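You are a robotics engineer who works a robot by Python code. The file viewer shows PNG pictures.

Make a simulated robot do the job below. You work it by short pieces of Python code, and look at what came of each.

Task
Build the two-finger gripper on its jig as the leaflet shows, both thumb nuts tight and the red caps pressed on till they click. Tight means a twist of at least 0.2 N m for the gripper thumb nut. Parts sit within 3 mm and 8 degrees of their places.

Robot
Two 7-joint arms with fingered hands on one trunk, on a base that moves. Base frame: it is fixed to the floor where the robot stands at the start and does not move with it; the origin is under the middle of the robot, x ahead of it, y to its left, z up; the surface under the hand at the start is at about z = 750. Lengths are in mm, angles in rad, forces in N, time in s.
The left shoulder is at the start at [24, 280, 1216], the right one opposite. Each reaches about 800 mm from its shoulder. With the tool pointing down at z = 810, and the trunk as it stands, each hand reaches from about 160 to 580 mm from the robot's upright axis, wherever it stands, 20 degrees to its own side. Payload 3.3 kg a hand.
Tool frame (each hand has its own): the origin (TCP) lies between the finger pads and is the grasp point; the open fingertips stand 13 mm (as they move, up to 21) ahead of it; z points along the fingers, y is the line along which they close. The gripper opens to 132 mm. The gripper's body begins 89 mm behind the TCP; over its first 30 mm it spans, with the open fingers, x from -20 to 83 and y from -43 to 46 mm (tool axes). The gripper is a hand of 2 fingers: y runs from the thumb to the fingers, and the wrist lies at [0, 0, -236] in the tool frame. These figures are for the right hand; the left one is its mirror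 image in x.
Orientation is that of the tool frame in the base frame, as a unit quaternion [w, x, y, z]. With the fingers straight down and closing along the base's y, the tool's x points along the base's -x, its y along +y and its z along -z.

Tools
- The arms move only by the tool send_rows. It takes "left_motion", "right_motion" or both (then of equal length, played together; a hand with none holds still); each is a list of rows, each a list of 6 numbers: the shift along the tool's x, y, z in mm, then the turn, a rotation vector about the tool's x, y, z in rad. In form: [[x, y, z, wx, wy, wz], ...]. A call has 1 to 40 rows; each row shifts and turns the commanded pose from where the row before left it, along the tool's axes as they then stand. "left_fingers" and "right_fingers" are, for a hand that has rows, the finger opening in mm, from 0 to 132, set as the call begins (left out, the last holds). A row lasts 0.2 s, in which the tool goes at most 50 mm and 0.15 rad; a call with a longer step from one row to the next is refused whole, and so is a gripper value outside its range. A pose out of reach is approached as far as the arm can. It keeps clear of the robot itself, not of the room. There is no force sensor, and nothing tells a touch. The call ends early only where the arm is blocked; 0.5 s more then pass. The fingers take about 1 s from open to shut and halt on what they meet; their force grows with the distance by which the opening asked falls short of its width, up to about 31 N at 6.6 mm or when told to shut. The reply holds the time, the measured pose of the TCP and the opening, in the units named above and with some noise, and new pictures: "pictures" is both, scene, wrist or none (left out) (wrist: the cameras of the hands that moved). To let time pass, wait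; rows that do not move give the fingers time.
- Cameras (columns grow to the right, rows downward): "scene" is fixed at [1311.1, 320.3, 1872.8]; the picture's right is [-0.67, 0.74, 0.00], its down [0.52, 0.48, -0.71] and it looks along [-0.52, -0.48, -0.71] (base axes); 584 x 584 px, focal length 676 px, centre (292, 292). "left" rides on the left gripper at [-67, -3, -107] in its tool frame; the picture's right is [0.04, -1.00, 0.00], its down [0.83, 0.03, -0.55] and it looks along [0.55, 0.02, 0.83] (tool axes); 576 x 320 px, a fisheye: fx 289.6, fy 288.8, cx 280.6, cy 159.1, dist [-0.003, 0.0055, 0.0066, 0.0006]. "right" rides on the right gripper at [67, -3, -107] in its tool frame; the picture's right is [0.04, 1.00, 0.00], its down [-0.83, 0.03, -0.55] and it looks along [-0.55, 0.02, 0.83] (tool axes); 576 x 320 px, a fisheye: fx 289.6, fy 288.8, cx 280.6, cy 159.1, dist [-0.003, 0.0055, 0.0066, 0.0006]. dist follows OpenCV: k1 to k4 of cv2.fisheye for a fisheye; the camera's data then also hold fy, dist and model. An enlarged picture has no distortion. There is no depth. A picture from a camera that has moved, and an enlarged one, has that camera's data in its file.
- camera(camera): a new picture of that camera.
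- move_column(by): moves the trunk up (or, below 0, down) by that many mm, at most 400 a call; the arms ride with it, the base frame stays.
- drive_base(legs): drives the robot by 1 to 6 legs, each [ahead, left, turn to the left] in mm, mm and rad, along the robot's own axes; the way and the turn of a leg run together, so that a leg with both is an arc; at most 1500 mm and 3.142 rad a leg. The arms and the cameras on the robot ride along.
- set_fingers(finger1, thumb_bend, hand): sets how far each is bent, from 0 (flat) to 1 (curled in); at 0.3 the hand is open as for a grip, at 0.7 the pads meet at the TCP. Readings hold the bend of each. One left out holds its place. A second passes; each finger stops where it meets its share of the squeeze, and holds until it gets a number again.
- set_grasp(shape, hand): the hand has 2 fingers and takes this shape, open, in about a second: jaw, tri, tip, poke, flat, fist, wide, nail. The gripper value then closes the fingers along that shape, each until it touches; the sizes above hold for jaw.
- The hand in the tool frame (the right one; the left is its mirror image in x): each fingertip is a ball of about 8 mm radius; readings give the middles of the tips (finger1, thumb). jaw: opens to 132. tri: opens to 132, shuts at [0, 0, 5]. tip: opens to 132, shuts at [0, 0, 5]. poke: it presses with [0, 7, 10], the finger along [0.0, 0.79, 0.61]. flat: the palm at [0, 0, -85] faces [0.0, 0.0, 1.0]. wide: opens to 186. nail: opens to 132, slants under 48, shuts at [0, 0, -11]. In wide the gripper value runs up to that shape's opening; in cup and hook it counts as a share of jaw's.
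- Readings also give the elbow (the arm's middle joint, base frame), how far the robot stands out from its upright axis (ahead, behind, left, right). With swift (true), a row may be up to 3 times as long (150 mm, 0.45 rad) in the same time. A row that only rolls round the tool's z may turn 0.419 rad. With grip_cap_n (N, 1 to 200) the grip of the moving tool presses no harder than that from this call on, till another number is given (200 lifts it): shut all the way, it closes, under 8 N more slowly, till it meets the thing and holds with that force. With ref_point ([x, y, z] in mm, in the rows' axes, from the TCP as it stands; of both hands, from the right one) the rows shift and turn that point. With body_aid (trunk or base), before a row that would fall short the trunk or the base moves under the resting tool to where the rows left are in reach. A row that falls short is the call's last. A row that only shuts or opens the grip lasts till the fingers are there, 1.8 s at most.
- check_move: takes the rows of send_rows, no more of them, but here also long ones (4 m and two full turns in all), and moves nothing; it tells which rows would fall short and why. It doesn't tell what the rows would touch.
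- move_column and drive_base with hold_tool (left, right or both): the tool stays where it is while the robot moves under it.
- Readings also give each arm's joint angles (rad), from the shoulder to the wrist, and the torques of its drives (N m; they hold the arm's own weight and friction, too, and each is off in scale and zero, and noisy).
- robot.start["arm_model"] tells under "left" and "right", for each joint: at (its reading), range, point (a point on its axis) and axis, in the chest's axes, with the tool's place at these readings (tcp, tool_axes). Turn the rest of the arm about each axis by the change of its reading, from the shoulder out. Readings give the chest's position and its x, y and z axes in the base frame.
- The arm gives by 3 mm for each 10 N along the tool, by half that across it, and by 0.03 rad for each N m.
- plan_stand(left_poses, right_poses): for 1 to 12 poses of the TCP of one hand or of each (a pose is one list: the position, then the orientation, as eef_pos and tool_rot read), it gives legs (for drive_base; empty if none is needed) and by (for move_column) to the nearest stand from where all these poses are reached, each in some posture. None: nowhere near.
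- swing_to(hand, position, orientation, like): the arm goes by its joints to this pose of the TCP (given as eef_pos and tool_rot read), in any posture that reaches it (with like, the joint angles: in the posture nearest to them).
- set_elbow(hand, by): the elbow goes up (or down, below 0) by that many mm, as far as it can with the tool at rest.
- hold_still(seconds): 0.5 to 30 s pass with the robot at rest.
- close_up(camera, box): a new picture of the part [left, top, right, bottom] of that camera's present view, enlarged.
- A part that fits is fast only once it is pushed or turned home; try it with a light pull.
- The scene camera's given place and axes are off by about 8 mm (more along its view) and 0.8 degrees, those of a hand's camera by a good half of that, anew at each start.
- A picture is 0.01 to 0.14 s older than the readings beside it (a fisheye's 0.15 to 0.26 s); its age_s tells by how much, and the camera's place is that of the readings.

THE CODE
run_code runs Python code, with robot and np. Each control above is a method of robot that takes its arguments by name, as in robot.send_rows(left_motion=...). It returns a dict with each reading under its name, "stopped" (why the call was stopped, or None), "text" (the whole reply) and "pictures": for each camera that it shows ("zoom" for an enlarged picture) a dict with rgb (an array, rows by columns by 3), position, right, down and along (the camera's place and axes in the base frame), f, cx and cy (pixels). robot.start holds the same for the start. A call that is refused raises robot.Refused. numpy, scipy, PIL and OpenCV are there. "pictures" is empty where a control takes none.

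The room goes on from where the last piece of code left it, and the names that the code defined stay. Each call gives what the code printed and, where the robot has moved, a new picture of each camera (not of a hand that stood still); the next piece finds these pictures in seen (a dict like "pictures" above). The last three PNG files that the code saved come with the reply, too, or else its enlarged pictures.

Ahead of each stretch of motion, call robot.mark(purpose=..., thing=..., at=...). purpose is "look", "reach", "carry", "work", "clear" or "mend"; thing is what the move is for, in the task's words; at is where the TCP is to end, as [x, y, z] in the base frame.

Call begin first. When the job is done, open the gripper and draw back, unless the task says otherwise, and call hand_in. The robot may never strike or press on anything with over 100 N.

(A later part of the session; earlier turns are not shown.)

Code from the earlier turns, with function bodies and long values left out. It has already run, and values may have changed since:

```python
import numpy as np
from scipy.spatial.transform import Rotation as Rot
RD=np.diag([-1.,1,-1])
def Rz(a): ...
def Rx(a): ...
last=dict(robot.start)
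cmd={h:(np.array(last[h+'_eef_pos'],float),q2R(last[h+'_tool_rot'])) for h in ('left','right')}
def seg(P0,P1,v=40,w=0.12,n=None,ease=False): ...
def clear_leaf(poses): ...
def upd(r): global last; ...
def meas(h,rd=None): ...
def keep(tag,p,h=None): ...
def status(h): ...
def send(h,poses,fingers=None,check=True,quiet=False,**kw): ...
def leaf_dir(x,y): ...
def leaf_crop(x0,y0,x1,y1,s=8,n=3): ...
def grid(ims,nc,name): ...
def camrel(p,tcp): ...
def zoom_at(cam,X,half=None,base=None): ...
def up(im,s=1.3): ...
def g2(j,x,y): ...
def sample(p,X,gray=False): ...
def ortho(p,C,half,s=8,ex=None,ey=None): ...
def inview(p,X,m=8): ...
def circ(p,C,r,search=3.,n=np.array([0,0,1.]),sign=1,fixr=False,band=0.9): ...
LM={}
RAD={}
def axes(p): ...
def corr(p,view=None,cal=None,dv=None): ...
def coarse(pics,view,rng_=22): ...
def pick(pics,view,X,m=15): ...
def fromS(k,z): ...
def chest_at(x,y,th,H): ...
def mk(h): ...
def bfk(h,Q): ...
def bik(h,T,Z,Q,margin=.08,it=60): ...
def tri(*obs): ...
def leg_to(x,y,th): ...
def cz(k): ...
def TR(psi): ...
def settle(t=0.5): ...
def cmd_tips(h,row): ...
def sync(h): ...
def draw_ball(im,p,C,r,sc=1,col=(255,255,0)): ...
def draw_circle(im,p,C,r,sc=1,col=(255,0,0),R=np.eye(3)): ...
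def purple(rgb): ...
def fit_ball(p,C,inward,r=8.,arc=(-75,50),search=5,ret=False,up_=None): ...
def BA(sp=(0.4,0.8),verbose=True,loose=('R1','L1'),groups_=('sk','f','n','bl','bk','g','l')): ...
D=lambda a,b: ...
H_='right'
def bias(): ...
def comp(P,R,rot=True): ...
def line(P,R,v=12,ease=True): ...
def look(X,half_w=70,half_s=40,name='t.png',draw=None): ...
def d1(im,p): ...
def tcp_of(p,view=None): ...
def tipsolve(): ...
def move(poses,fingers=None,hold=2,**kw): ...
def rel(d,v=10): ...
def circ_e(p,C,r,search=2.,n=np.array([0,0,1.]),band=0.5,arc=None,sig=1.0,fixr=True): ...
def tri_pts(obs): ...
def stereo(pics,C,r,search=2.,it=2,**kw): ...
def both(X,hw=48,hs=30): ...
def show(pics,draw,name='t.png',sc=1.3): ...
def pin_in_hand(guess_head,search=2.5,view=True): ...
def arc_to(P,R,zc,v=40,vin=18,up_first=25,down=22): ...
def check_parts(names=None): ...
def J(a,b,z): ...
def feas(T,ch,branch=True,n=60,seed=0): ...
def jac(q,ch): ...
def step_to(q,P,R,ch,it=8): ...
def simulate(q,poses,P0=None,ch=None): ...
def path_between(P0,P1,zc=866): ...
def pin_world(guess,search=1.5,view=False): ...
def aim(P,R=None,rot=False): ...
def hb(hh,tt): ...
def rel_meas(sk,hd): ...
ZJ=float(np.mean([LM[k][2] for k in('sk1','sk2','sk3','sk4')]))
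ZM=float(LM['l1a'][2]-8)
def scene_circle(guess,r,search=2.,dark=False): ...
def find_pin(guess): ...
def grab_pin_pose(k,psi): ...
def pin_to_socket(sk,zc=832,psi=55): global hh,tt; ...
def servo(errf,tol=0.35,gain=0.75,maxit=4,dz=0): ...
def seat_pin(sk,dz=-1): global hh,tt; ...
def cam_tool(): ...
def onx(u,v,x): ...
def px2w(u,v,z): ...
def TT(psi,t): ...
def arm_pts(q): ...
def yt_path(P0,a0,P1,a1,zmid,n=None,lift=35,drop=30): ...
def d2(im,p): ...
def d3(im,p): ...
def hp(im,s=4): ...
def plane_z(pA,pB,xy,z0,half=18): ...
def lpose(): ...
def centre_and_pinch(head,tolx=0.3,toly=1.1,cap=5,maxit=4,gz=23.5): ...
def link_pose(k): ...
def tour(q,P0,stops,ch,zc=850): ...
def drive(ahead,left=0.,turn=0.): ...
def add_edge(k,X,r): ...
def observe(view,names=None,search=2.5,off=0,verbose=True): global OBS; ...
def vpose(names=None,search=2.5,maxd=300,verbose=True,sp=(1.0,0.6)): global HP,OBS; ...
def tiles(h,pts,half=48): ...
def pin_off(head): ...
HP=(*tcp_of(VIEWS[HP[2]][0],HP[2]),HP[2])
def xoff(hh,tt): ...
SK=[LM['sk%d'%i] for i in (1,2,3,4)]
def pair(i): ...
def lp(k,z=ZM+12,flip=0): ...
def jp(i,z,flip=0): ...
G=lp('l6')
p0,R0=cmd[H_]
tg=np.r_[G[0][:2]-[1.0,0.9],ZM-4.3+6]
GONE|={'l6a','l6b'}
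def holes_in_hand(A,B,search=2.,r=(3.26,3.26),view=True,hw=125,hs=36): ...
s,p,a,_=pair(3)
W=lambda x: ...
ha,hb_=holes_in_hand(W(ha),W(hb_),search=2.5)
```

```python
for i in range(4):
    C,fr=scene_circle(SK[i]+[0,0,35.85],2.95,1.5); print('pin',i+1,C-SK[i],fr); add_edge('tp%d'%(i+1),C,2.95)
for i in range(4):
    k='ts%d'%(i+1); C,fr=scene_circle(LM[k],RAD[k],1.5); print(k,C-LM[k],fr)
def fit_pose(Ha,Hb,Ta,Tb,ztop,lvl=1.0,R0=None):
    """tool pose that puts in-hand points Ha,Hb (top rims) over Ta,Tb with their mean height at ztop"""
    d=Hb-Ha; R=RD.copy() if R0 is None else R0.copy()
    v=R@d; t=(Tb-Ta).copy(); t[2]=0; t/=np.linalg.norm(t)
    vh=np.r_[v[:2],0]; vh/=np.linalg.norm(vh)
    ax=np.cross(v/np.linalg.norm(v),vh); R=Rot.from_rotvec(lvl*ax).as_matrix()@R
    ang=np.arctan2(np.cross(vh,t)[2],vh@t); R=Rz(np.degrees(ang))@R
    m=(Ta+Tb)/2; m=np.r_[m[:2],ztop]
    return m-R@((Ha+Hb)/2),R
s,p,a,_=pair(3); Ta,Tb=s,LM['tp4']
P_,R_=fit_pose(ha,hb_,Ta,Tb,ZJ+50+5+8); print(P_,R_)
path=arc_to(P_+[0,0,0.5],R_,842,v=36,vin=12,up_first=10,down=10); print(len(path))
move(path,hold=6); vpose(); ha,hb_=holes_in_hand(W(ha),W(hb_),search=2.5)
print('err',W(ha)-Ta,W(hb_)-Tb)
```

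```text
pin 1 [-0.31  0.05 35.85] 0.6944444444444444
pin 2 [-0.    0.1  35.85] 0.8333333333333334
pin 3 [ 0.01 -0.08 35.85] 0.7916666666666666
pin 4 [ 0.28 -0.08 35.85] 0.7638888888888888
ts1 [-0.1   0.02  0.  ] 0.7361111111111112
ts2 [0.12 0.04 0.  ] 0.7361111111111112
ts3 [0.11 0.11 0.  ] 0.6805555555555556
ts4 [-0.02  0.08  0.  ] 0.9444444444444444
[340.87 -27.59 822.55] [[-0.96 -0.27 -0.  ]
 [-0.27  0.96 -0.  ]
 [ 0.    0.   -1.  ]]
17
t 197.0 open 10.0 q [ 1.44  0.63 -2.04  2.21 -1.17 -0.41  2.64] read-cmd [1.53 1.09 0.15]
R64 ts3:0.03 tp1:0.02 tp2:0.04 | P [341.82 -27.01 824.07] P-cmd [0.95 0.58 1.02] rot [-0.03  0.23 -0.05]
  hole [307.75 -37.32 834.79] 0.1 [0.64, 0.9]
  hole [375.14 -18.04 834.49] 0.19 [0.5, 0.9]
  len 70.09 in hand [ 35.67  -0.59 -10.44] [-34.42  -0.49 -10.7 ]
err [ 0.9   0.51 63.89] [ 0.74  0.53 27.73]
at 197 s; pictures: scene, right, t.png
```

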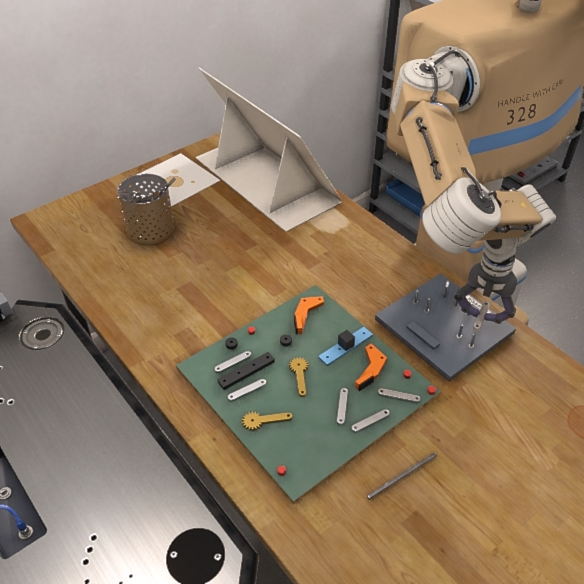

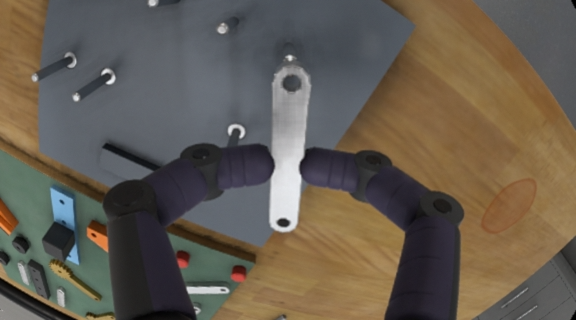

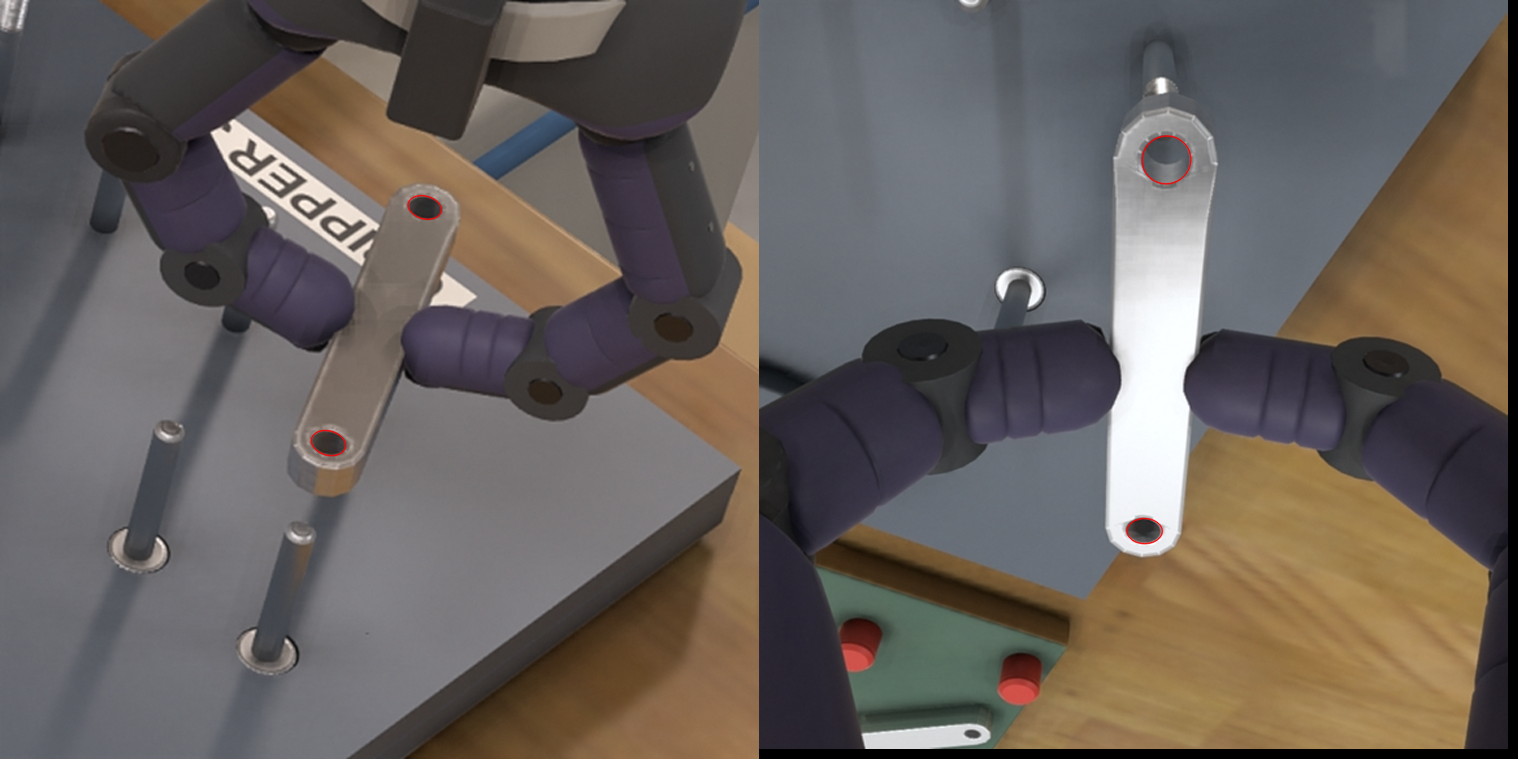

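```python
def remeasure(search=1.5,view=True,r=(3.26,3.26)):
    global ha,hb_
    vpose(); ha,hb_=holes_in_hand(W(ha),W(hb_),search=search,view=view,r=r)
    ea,eb=W(ha)-Ta,W(hb_)-Tb; print('  err a',ea[:2],'b',eb[:2],'tops over jig %.1f %.1f'%(W(ha)[2]-ZJ,W(hb_)[2]-ZJ)); return ea,eb
def correct(ea,eb,dz,gain=0.8,v=3,hold=5,wa=0.5):
    """shift and yaw so that both errors shrink; go down by dz on the way"""
    u=(Tb-Ta).copy(); u[2]=0; L=np.linalg.norm(u); u/=L; n=np.cross([0,0,1.],u)
    dy=-((eb-ea)@n)/L; m=(W(ha)+W(hb_))/2; e=(ea+eb)/2; e[2]=0
    e=e+u*(((wa*ea+(1-wa)*eb)-(ea+eb)/2)@u)
    Q=Rz(np.degrees(dy)*gain); p0,R0=cmd[H_]; p1=p0-gain*e+(Q@(HP[0]-m)-(HP[0]-m)); R1=Q@R0
    first=(p1+[0,0,max(dz,-1.)],R1)
    move([first]+(seg(first,(p1+[0,0,dz],R1),v=v) if dz<-1 else []),hold=hold)
ea,eb=W(ha)-Ta,W(hb_)-Tb
correct(ea,eb,-3.5); ea,eb=remeasure(view=False)
if max(np.linalg.norm(ea[:2]),np.linalg.norm(eb[:2]))<0.75:
    correct(ea,eb,(ZJ+37.2+8+2.5)-W(hb_)[2],gain=0.5,v=3); ea,eb=remeasure()
```

```text
t 198.5 open 10.0 q [ 1.42  0.63 -2.04  2.2  -1.17 -0.43  2.63] read-cmd [ 1.19  0.31 -0.15]
R65 ts3:0.04 tp1:0.03 tp2:0.02 tp3:0.90 | P [340.79 -28.19 819.33] P-cmd [ 0.57 -0.18 -0.22] rot [-0.11  0.24  0.04]
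  hole [306.73 -38.5  830.1 ] 0.14 [0.71, 0.72]
  hole [374.   -19.42 829.88] 0.05 [0.49, 0.88]
  len 69.93 in hand [ 35.68  -0.58 -10.46] [-34.25  -0.69 -10.84]
  err a [-0.12 -0.67] b [-0.4  -0.85] tops over jig 59.2 59.0
at 199 s; pictures: scene, right, 1338_zoom.png, 1339_zoom.png, 1341_zoom.png
```

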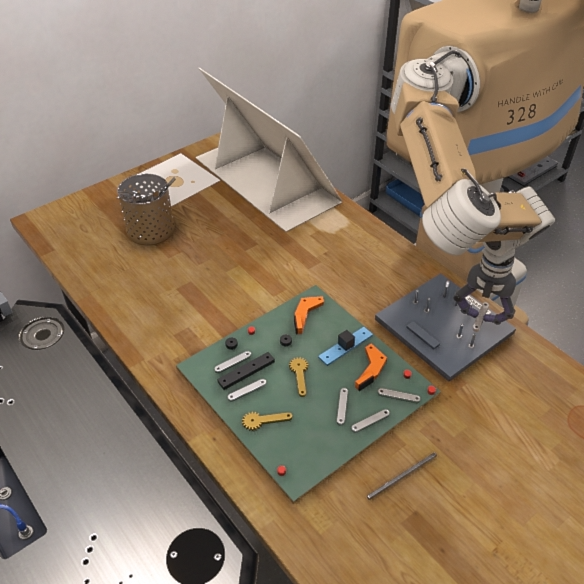

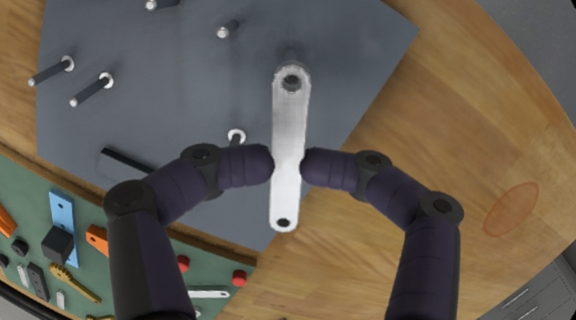

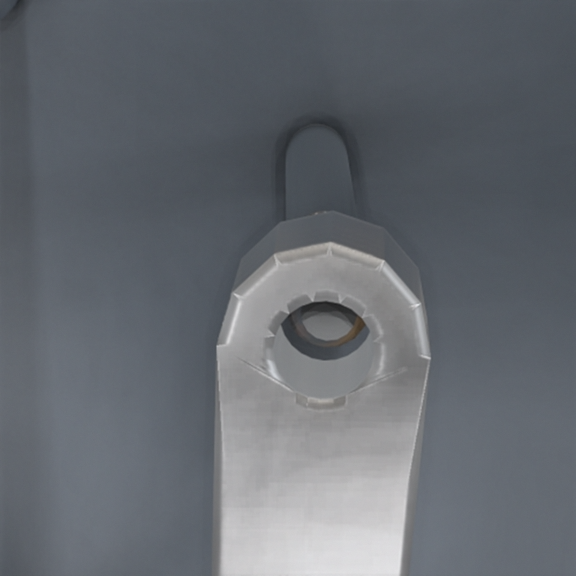

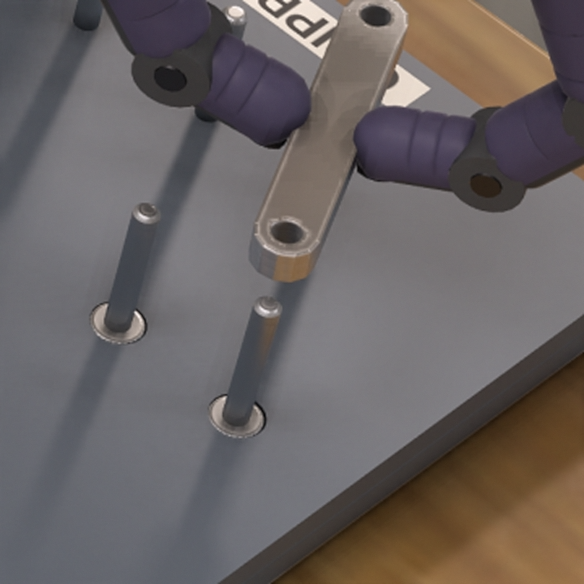

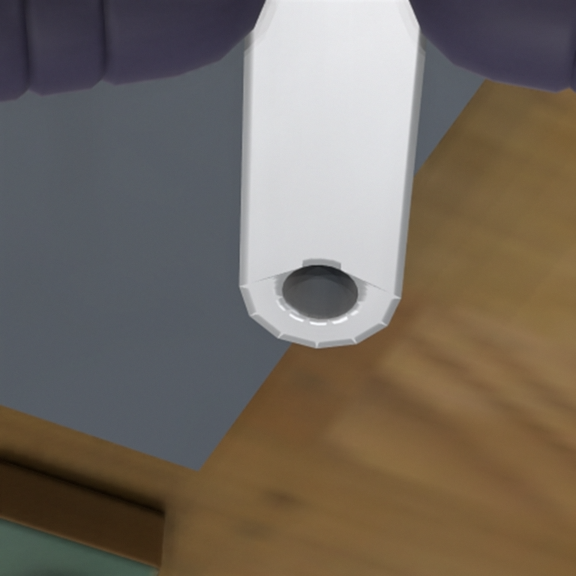

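```python
correct(ea,eb,(ZJ+37.2+8+2.5)-W(hb_)[2],gain=0.6,v=2.5); ea,eb=remeasure()
```

```text
t 200.8 open 9.9 q [ 1.39  0.63 -2.05  2.16 -1.14 -0.45  2.59] read-cmd [ 1.23 -0.25 -0.88]
R66 ts2:0.05 ts3:0.06 tp1:0.04 tp2:0.03 | P [340.82 -27.65 808.02] P-cmd [ 0.44 -0.1  -0.26] rot [-0.07  0.17  0.01]
  hole [306.63 -37.73 820.03] 0.13 [0.57, 0.67]
  hole [373.43 -19.16 819.47] 0.79 [0.36, 0.42]
  len 69.34 in hand [ 35.72  -0.31 -11.75] [-33.61  -0.8  -11.7 ]
  err a [-0.22  0.1 ] b [-0.97 -0.59] tops over jig 49.1 48.6
at 201 s; pictures: scene, right, t.png
```

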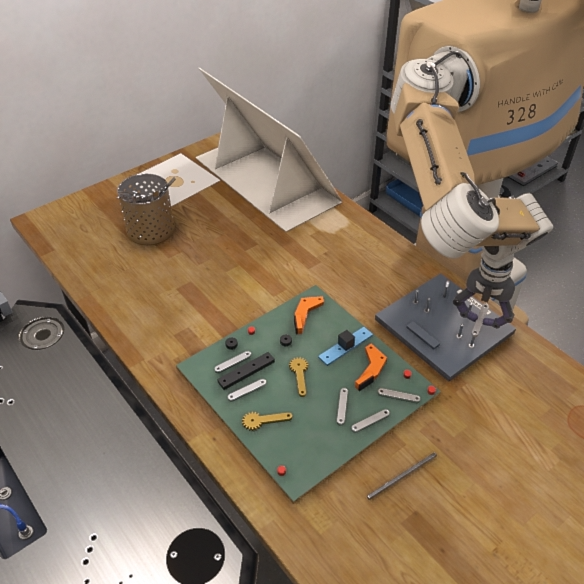

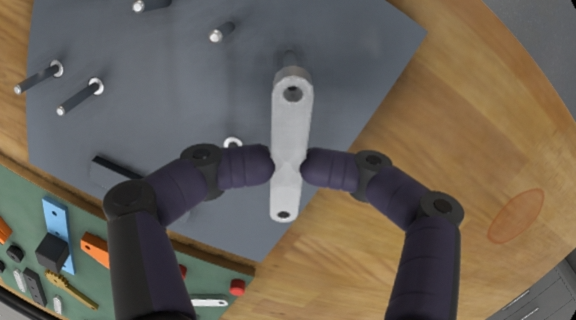

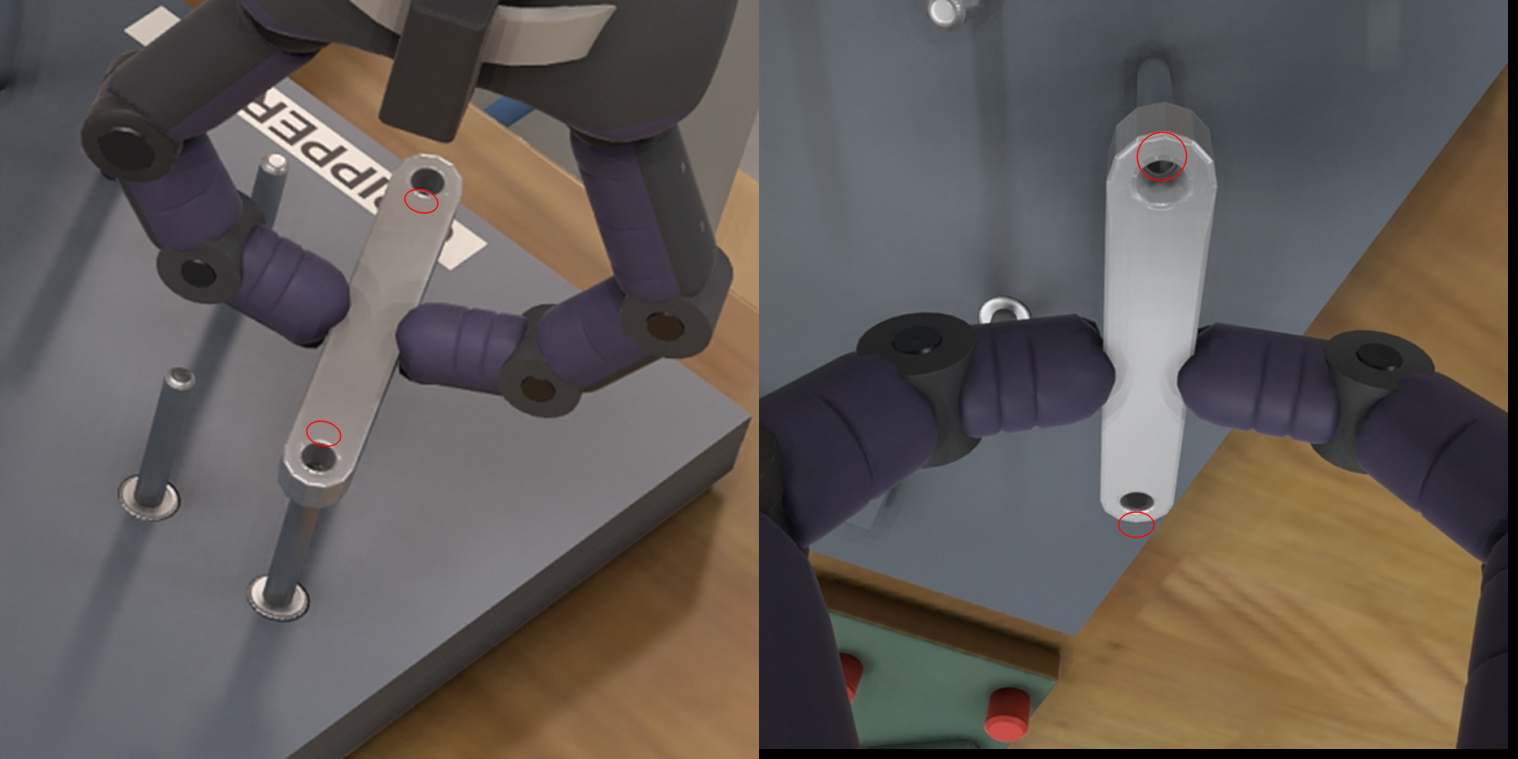

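```python
A=W(ha)+[0.6,0,7]; B=W(hb_)+[0,0,-7]
n_=np.cross(B-A,np.cross([0,0,1.],B-A)); n_/=np.linalg.norm(n_)
outs=[]
for X in (A,B):
    pics=both(X); C,e,f=stereo(pics,X,3.26,2.5,n=n_); print(C,e,f,C[2]-ZJ); outs.append((pics,C))
print(outs[0][1]-Ta,outs[1][1]-Tb,np.linalg.norm(outs[0][1]-outs[1][1]))
show([outs[0][0][0],outs[0][0][1],outs[1][0][0]],lambda im,p:None)
```

```text
[307.72 -37.33 826.77] 0.13 [0.97, 0.67] 55.8737758715738
[373.79 -18.72 813.2 ] 0.1 [1.0, 0.89] 42.29620062876597
[ 0.87  0.5  55.87] [-0.61 -0.15  6.43] 69.96291614929274
at 201 s; pictures: t.png
```

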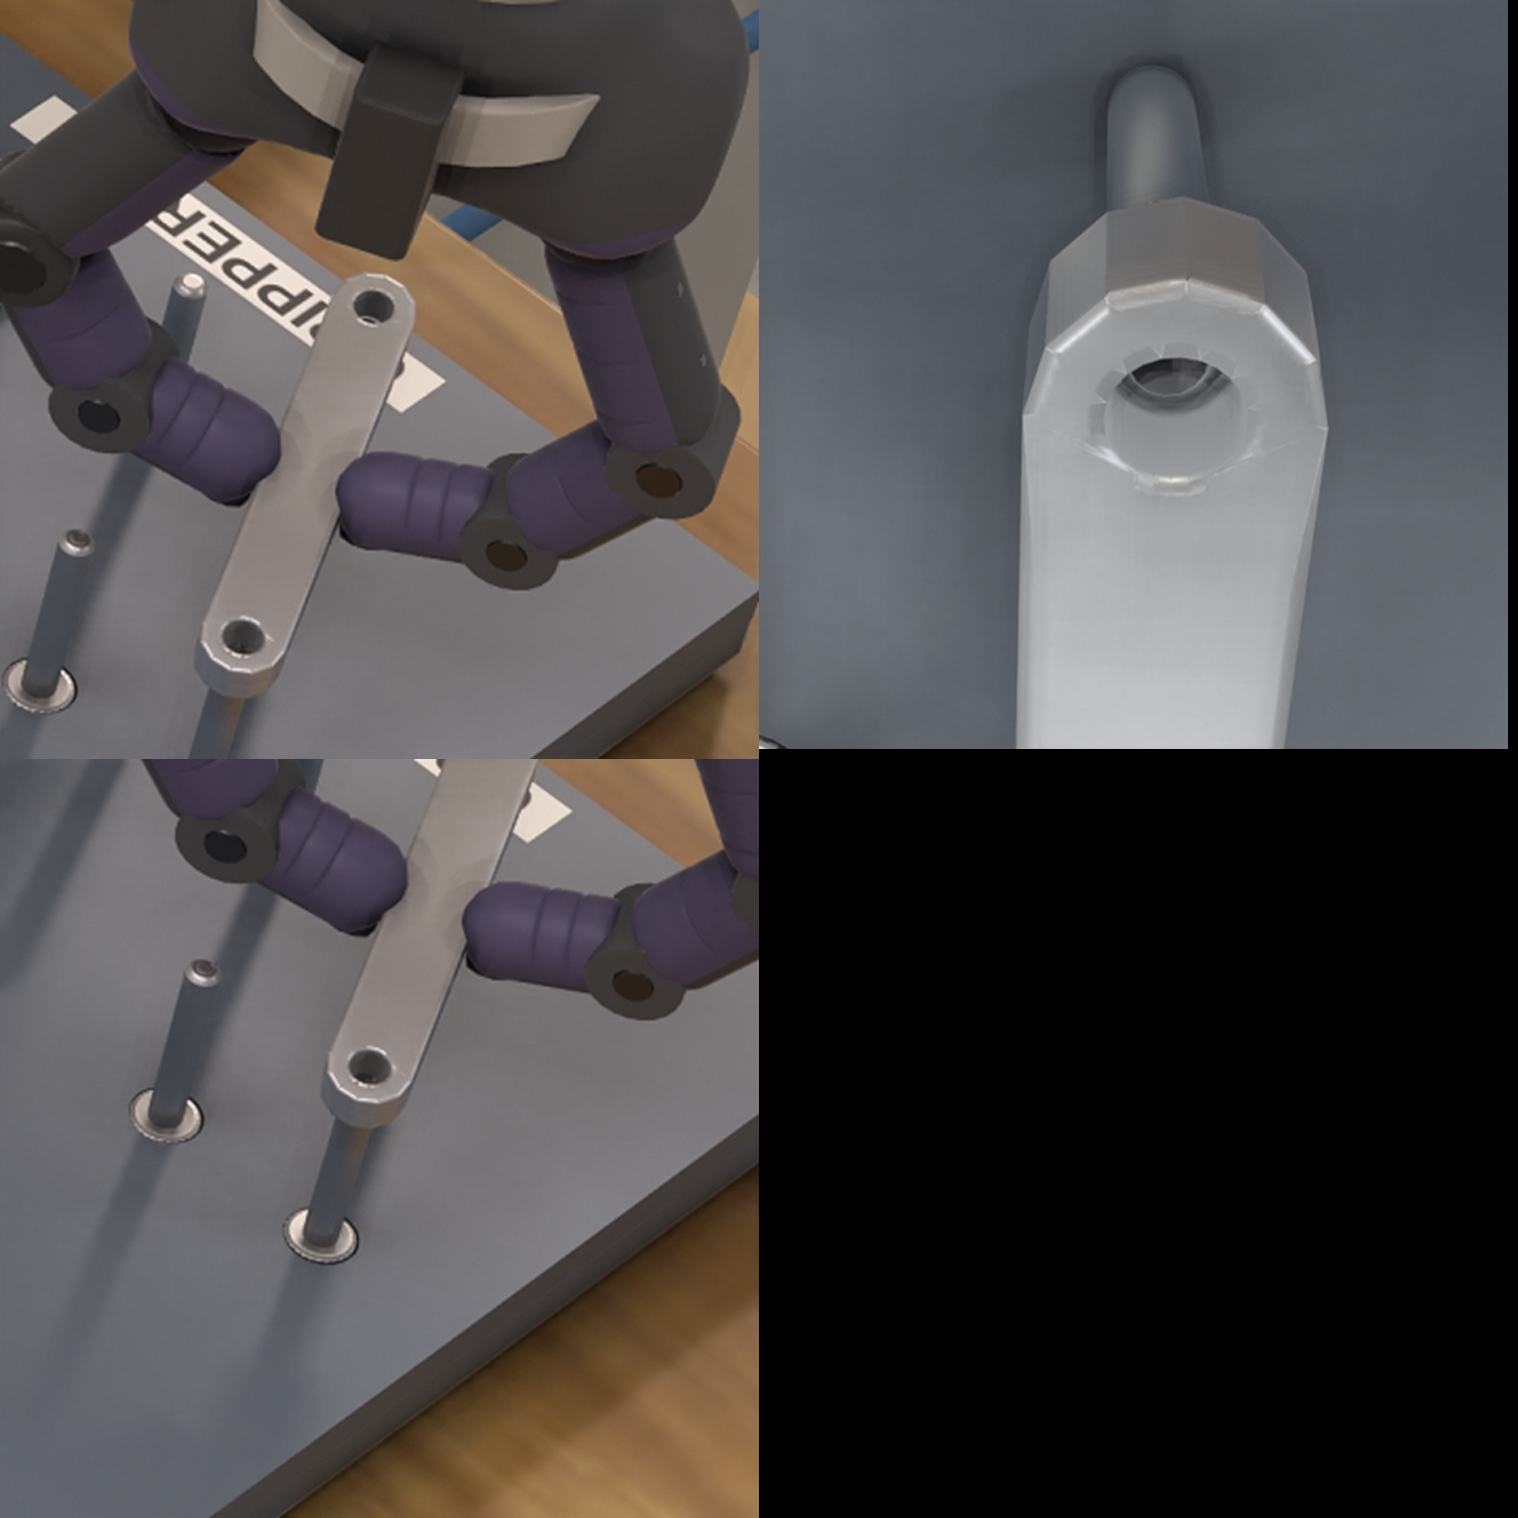

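```python
robot.mark(purpose='mend',thing='silver link',at=[float(x) for x in cmd[H_][0]+[0,0,7]])
P,R,_=HP; ha,hb_=[R.T@(o[1]-P) for o in outs]; print(ha,hb_)
def holes_in_hand(A,B,search=2.,r=(3.26,3.26),view=True,hw=125,hs=36):
    out=[]; n_=np.cross(B-A,np.cross([0,0,1.],B-A)); n_/=np.linalg.norm(n_)
    for X,rr in zip((A,B),r):
        pics=both(X); C,e,f=stereo(pics,X,rr,search,n=n_); out.append(C); print('  hole',C,e,f)
    P,R,_=HP; a,b=[R.T@(C-P) for C in out]; print('  len %.2f'%np.linalg.norm(out[0]-out[1]),'in hand',a,b)
    if view: show(both((out[0]+out[1])/2,hw=hw,hs=hs),lambda im,p:[draw_circle(im,p,C,rr,1.3) for C,rr in zip(out,r)])
    return a,b
move([cmd[H_]],fingers=0,hold=4,grip_cap_n=22); print(last['right_fingertips'])
ea,eb=remeasure(search=3.5)
```

```text
[ 34.62  -0.22 -18.5 ] [-34.12  -0.48  -5.43]
t 201.9 open 8.2 q [ 1.39  0.63 -2.05  2.16 -1.14 -0.45  2.59] read-cmd [ 1.23 -0.25 -0.78]
[[-0.2, 12.1, -11.0], [0.4, -13.1, -12.2]]
R67 ts2:0.06 ts3:0.06 tp1:0.04 tp2:0.04 | P [340.79 -27.67 808.14] P-cmd [ 0.42 -0.12 -0.13] rot [-0.07  0.19  0.01]
  hole [307.62 -37.07 826.74] 0.1 [0.94, 0.74]
  hole [373.7  -18.26 813.43] 0.11 [0.96, 0.93]
  len 69.98 in hand [ 34.62   0.07 -18.34] [-34.18   0.    -5.54]
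  err a [0.77 0.76] b [-0.71  0.3 ] tops over jig 55.8 42.5
at 202 s; pictures: scene, t.png
```

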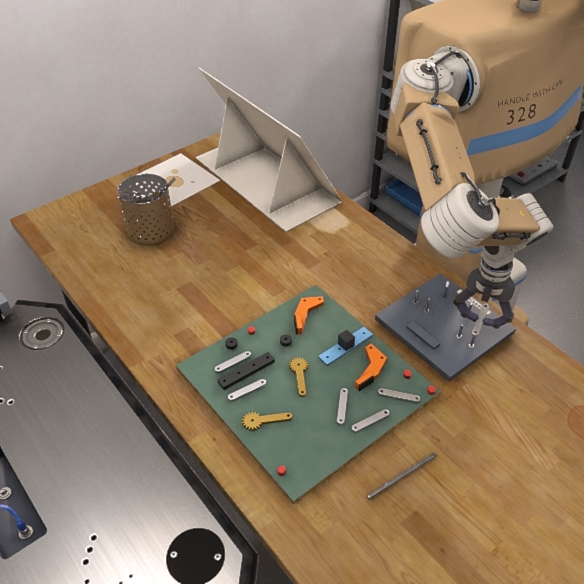

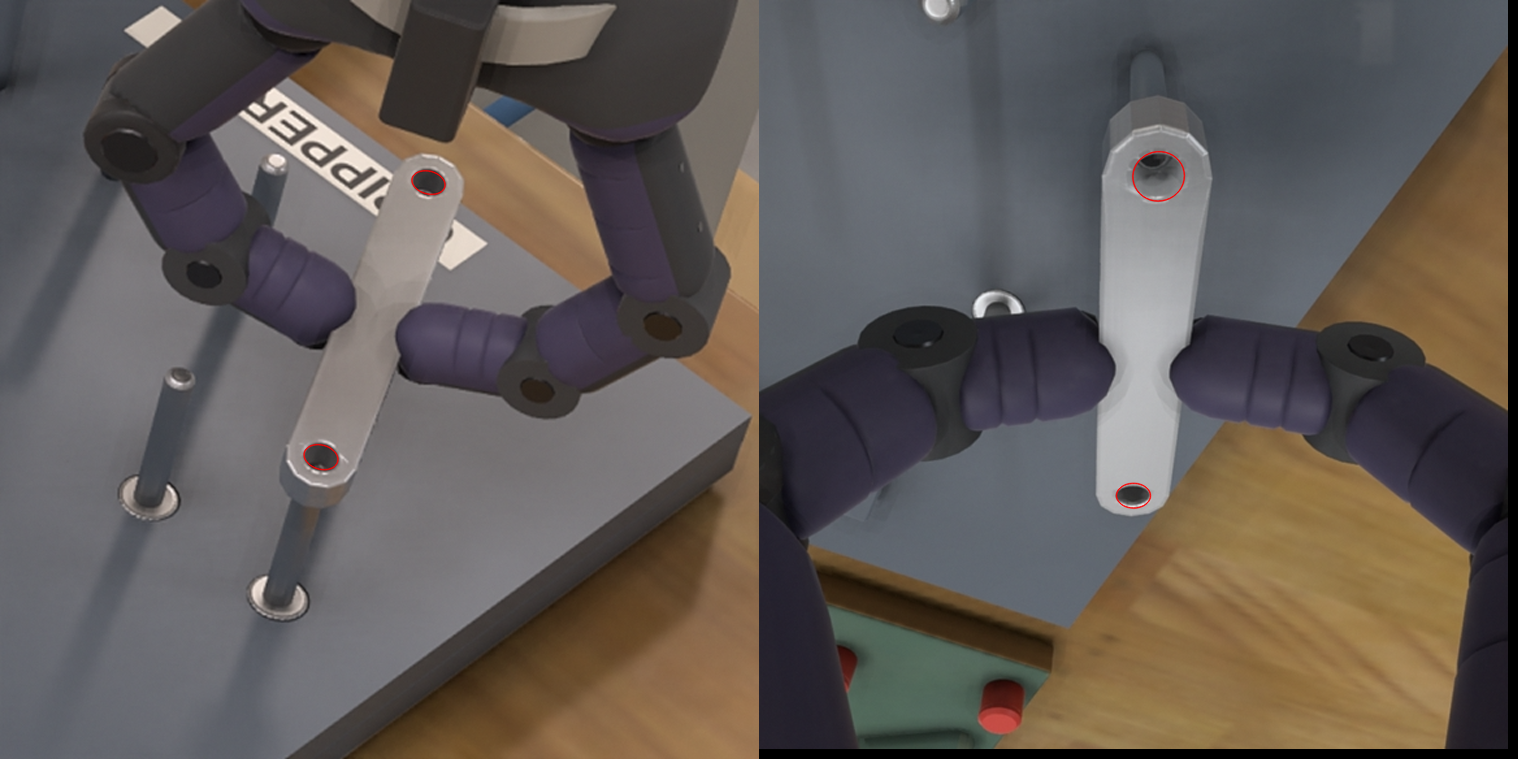

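```python
P,R,_=HP
P1,R1=fit_pose(ha,hb_,Ta,Tb,ZJ+56.2,R0=R)
piv=ha+R.T@(np.cross(W(hb_)-W(ha),np.cross([0,0,1.],W(hb_)-W(ha)))/np.linalg.norm(np.cross(W(hb_)-W(ha),np.cross([0,0,1.],W(hb_)-W(ha)))))*-7
dR=R1@R.T; print('turn',np.degrees(Rot.from_matrix(dR).as_rotvec()),'pivot',W(piv),'->',P1+R1@piv)
p0,R0=cmd[H_]; off=P-p0; n=5; path=[]
for s_ in np.arange(1,n+1)/n:
    Q=Rot.from_rotvec(Rot.from_matrix(dR).as_rotvec()*s_).as_matrix(); pv=W(piv)+(P1+R1@piv-W(piv))*s_
    path.append((pv-Q@R@piv-off,Q@R0))
o,w,mm=simulate(np.array(last['right_joint angles']),path); print(o[-1],w,mm)
move(path,hold=6); ea,eb=remeasure(search=3.)
```

```text
turn [  2.99 -10.48   0.03] pivot [306.33 -37.43 819.87] -> [306.97 -37.8  820.14]
[ 1.41  0.38 -2.1   2.18 -1.36 -0.5   2.95] 1.6651847572673713e-11 0.048316349401444025
t 204.2 open 8.2 q [ 1.45  0.35 -2.17  2.18 -1.29 -0.5   2.97] read-cmd [ 0.89 -0.23 -0.63]
R68 ts3:0.02 tp1:0.04 tp2:0.05 | P [342.47 -27.23 815.79] P-cmd [-0.04  0.23  0.26] rot [0.06 0.15 0.  ]
  hole [306.36 -37.48 826.75] 0.08 [0.69, 0.54]
  hole [373.65 -18.31 828.03] 0.15 [0.72, 0.97]
  len 69.98 in hand [ 34.9    0.1  -17.63] [-34.12   0.02  -6.11]
  err a [-0.49  0.35] b [-0.75  0.26] tops over jig 55.8 57.1
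at 204 s; pictures: scene, right, t.png
```

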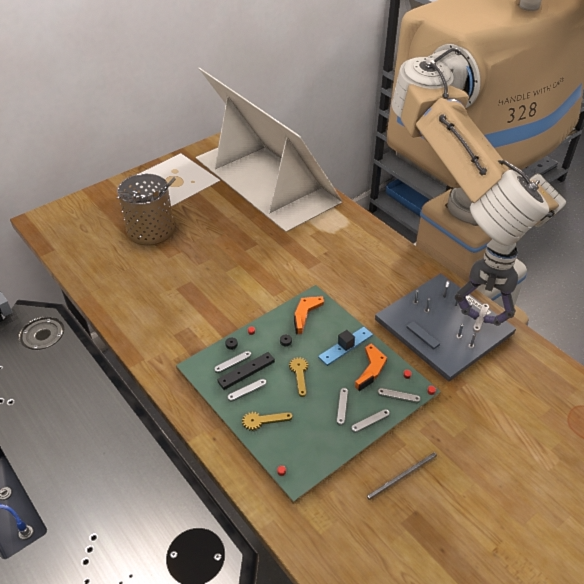

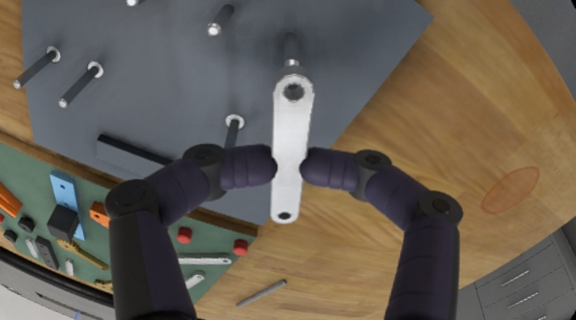

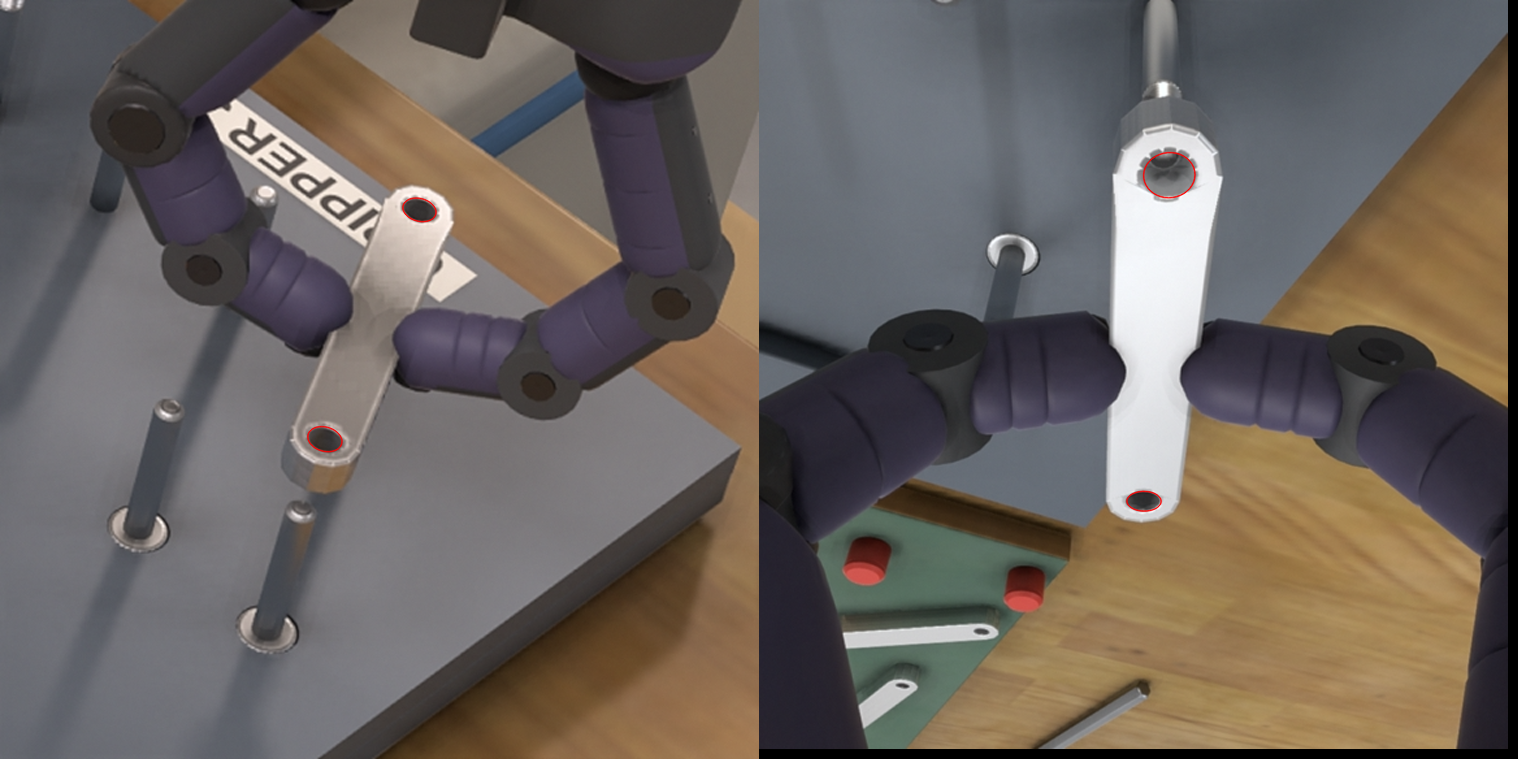

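```python
robot.mark(purpose='carry',thing='silver link',at=[float(x) for x in np.r_[cmd[H_][0][:2],ZJ-2]])
correct(ea,eb,-5,gain=0.7,v=2.); ea,eb=remeasure(search=3.)
```

```text
t 205.9 open 8.2 q [ 1.44  0.35 -2.17  2.17 -1.28 -0.51  2.95] read-cmd [ 1.75 -0.12 -0.33]
R69 ts3:0.07 ts4:0.04 tp1:0.03 tp2:0.02 | P [343.25 -27.26 810.61] P-cmd [0.3  0.42 0.08] rot [-0.    0.23  0.03]
  hole [307.28 -37.53 821.65] 0.06 [0.72, 0.46]
  hole [374.5  -18.3  822.64] 0.11 [0.74, 0.99]
  len 69.92 in hand [ 34.78   0.05 -17.64] [-34.15   0.    -5.94]
  err a [0.43 0.3 ] b [0.1  0.27] tops over jig 50.8 51.7
at 206 s; pictures: scene, right, t.png
```

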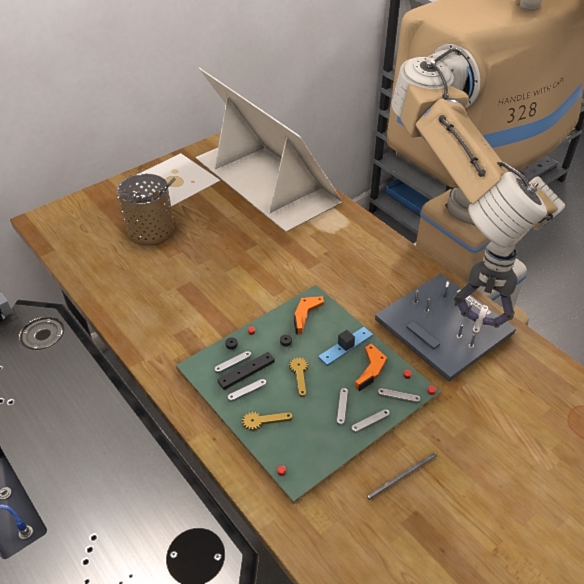

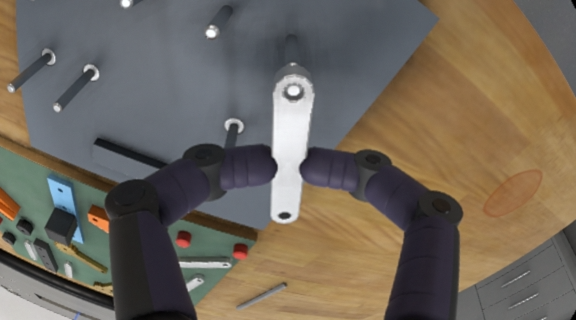

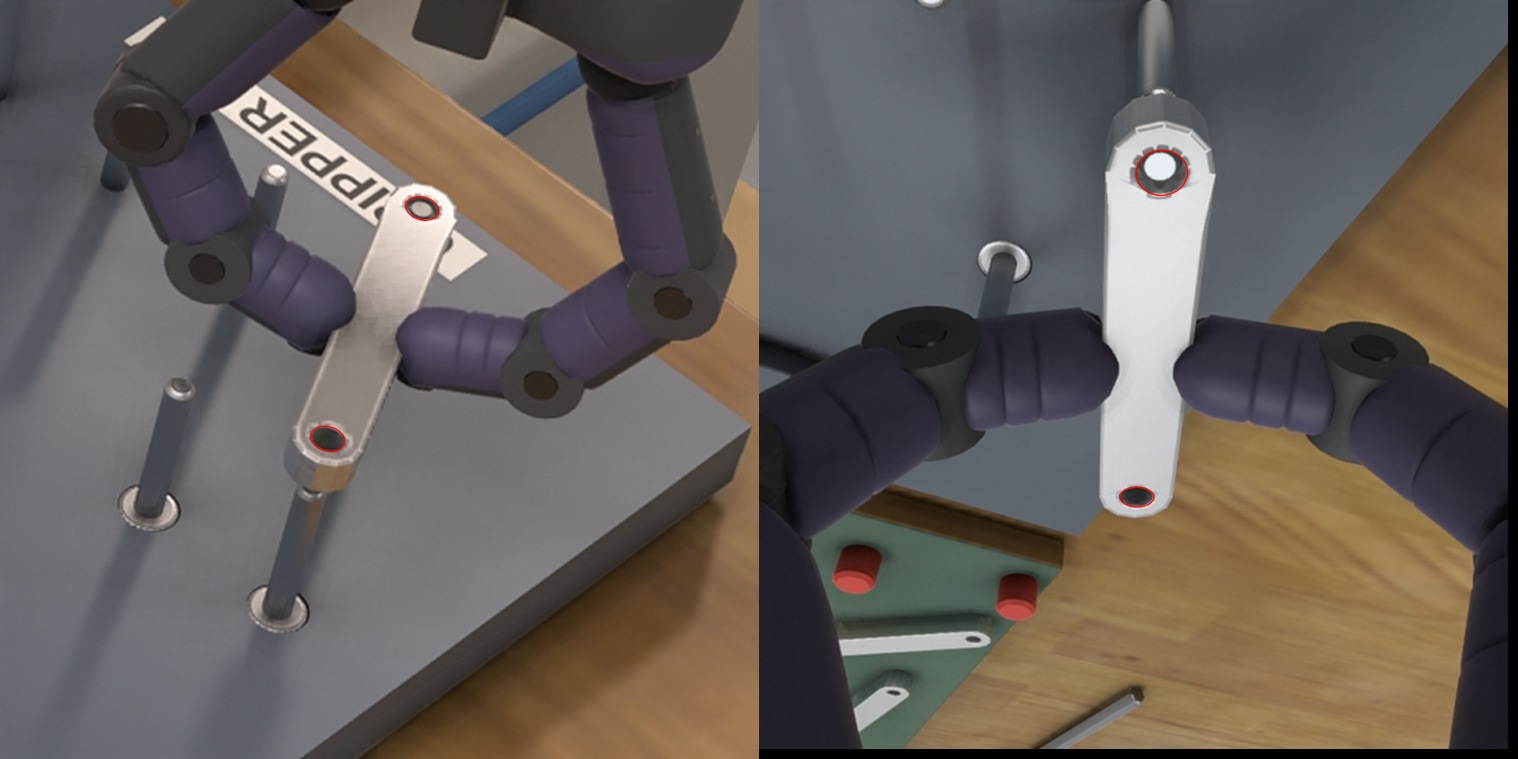

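```python
GONE.add('tp4')
correct(ea,eb,-19,gain=0.6,v=2.5); ea,eb=remeasure(search=3.)
```

```text
t 208.8 open 8.2 q [ 1.38  0.35 -2.19  2.1  -1.25 -0.55  2.89] read-cmd [ 1.21 -0.25 -1.23]
R70 ts2:0.12 ts3:0.04 ts4:0.12 tp2:0.04 | P [343.21 -27.96 792.21] P-cmd [ 0.42 -0.11  0.67] rot [0.06 0.17 0.  ]
  hole [307.48 -37.36 804.73] 0.1 [0.57, 0.49]
  hole [374.88 -19.08 803.03] 0.22 [0.5, 0.75]
  len 69.85 in hand [ 34.03   0.8  -19.06] [-34.31  -0.15  -4.63]
  err a [0.63 0.47] b [ 0.48 -0.51] tops over jig 33.8 32.1
at 209 s; pictures: scene, right, t.png
```

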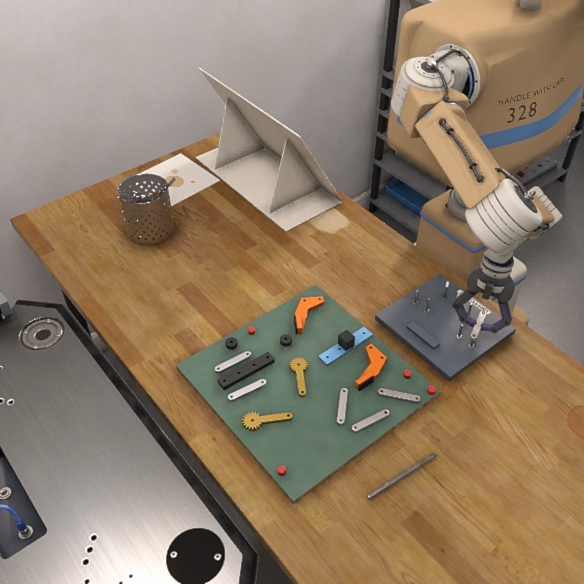

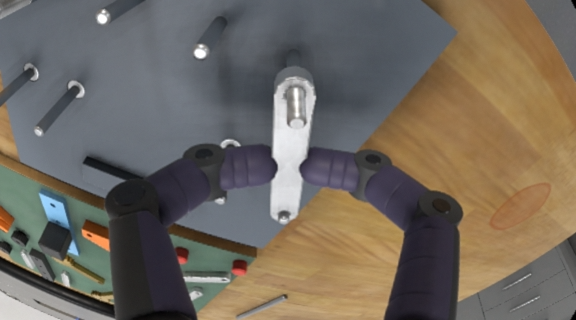

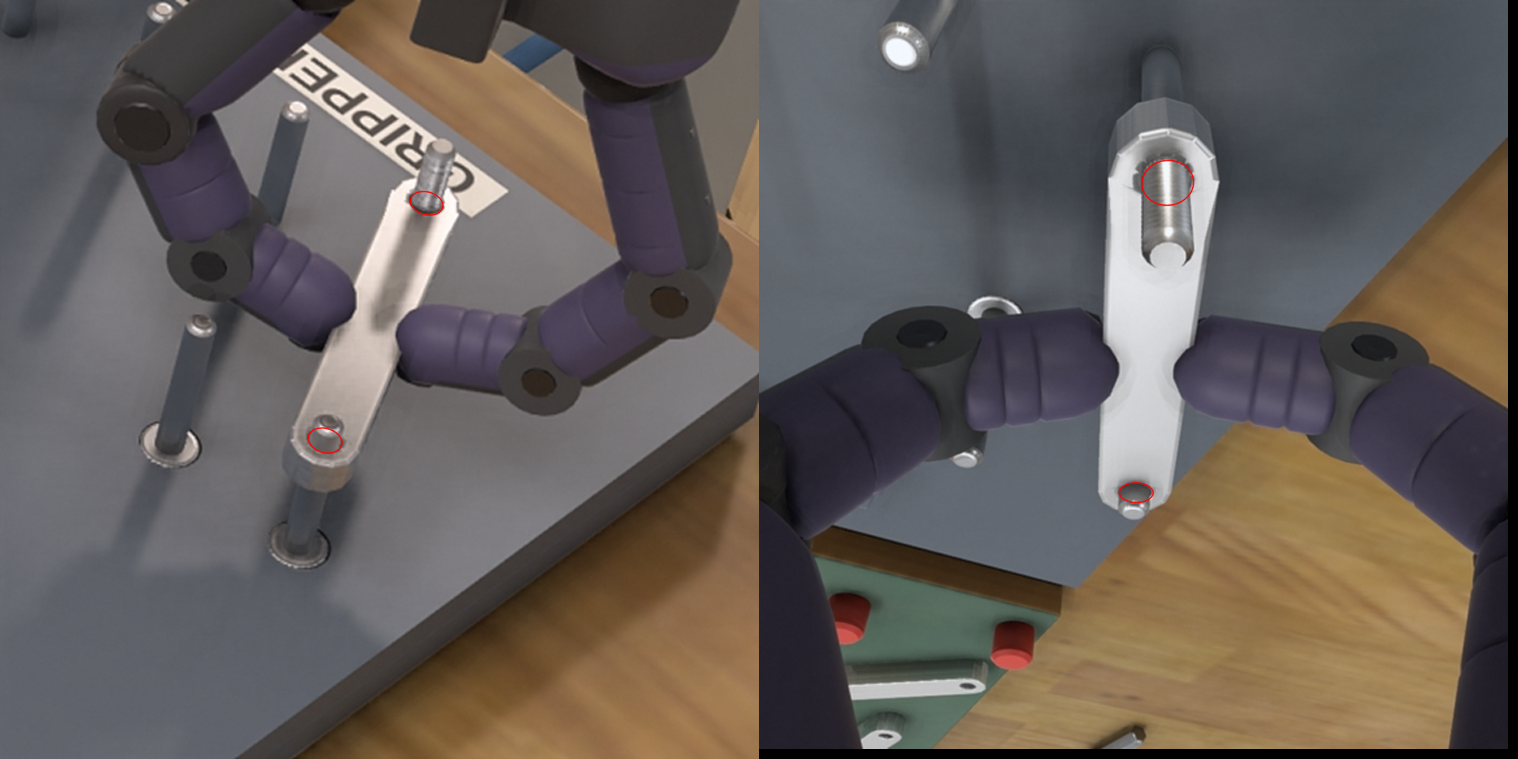

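```python
p0,R0=cmd[H_]; u=(Tb-Ta).copy(); u[2]=0; u/=np.linalg.norm(u); nrm=np.cross([0,0,1.],u)
Q=Rot.from_rotvec(-nrm*np.radians(1.2)).as_matrix(); m=(W(ha)+W(hb_))/2
p1=p0-0.45*u+(Q@(HP[0]-m)-(HP[0]-m)); R1=Q@R0
move(seg((p0,R0),(p1+[0,0,-2],R1),n=1)+seg((p1+[0,0,-2],R1),(p1+[0,0,-12],R1),v=3),hold=4); ea,eb=remeasure(search=2.,view=False)
if abs(W(ha)[2]-W(hb_)[2])<3.2 and (W(ha)[2]+W(hb_)[2])/2<ZJ+23.5:
    move(rel([0,0,ZJ+9-(W(ha)[2]+W(hb_)[2])/2],v=3),hold=4); ea,eb=remeasure(search=2.)
```

```text
t 210.7 open 8.2 q [ 1.35  0.32 -2.2   2.05 -1.25 -0.57  2.9 ] read-cmd [ 0.61 -0.19 -0.08]
R71 ts2:0.10 ts3:0.07 ts4:0.03 tp2:0.11 tp3:0.11 | P [342.74 -28.05 780.46] P-cmd [ 0.15 -0.14  0.88] rot [-0.12  0.04 -0.03]
  hole [306.38 -37.56 792.11] 0.3 [0.44, 0.58]
  hole [374.18 -19.29 791.86] 0.2 [0.49, 0.69]
  len 70.22 in hand [ 34.4    0.8  -19.09] [-34.28  -0.22  -4.49]
  err a [-0.47  0.27] b [-0.22 -0.72] tops over jig 21.2 21.0
t 212.6 open 8.4 q [ 1.32  0.32 -2.21  2.01 -1.23 -0.59  2.85] read-cmd [0.61 1.11 0.11]
R72 bl1:0.01 ts2:0.11 ts3:0.09 ts4:0.04 tp2:0.13 tp3:0.17 | P [342.69 -27.86 768.49] P-cmd [0.1  0.04 1.  ] rot [-0.14  0.02  0.07]
  hole [306.36 -37.5  780.17] 0.33 [0.49, 0.5]
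  hole [374.08 -19.02 780.08] 0.09 [0.58, 0.72]
  len 70.19 in hand [ 34.39   0.73 -19.12] [-34.29  -0.19  -4.67]
  err a [-0.49  0.33] b [-0.32 -0.45] tops over jig 9.3 9.2
at 213 s; pictures: scene, right, t.png
```

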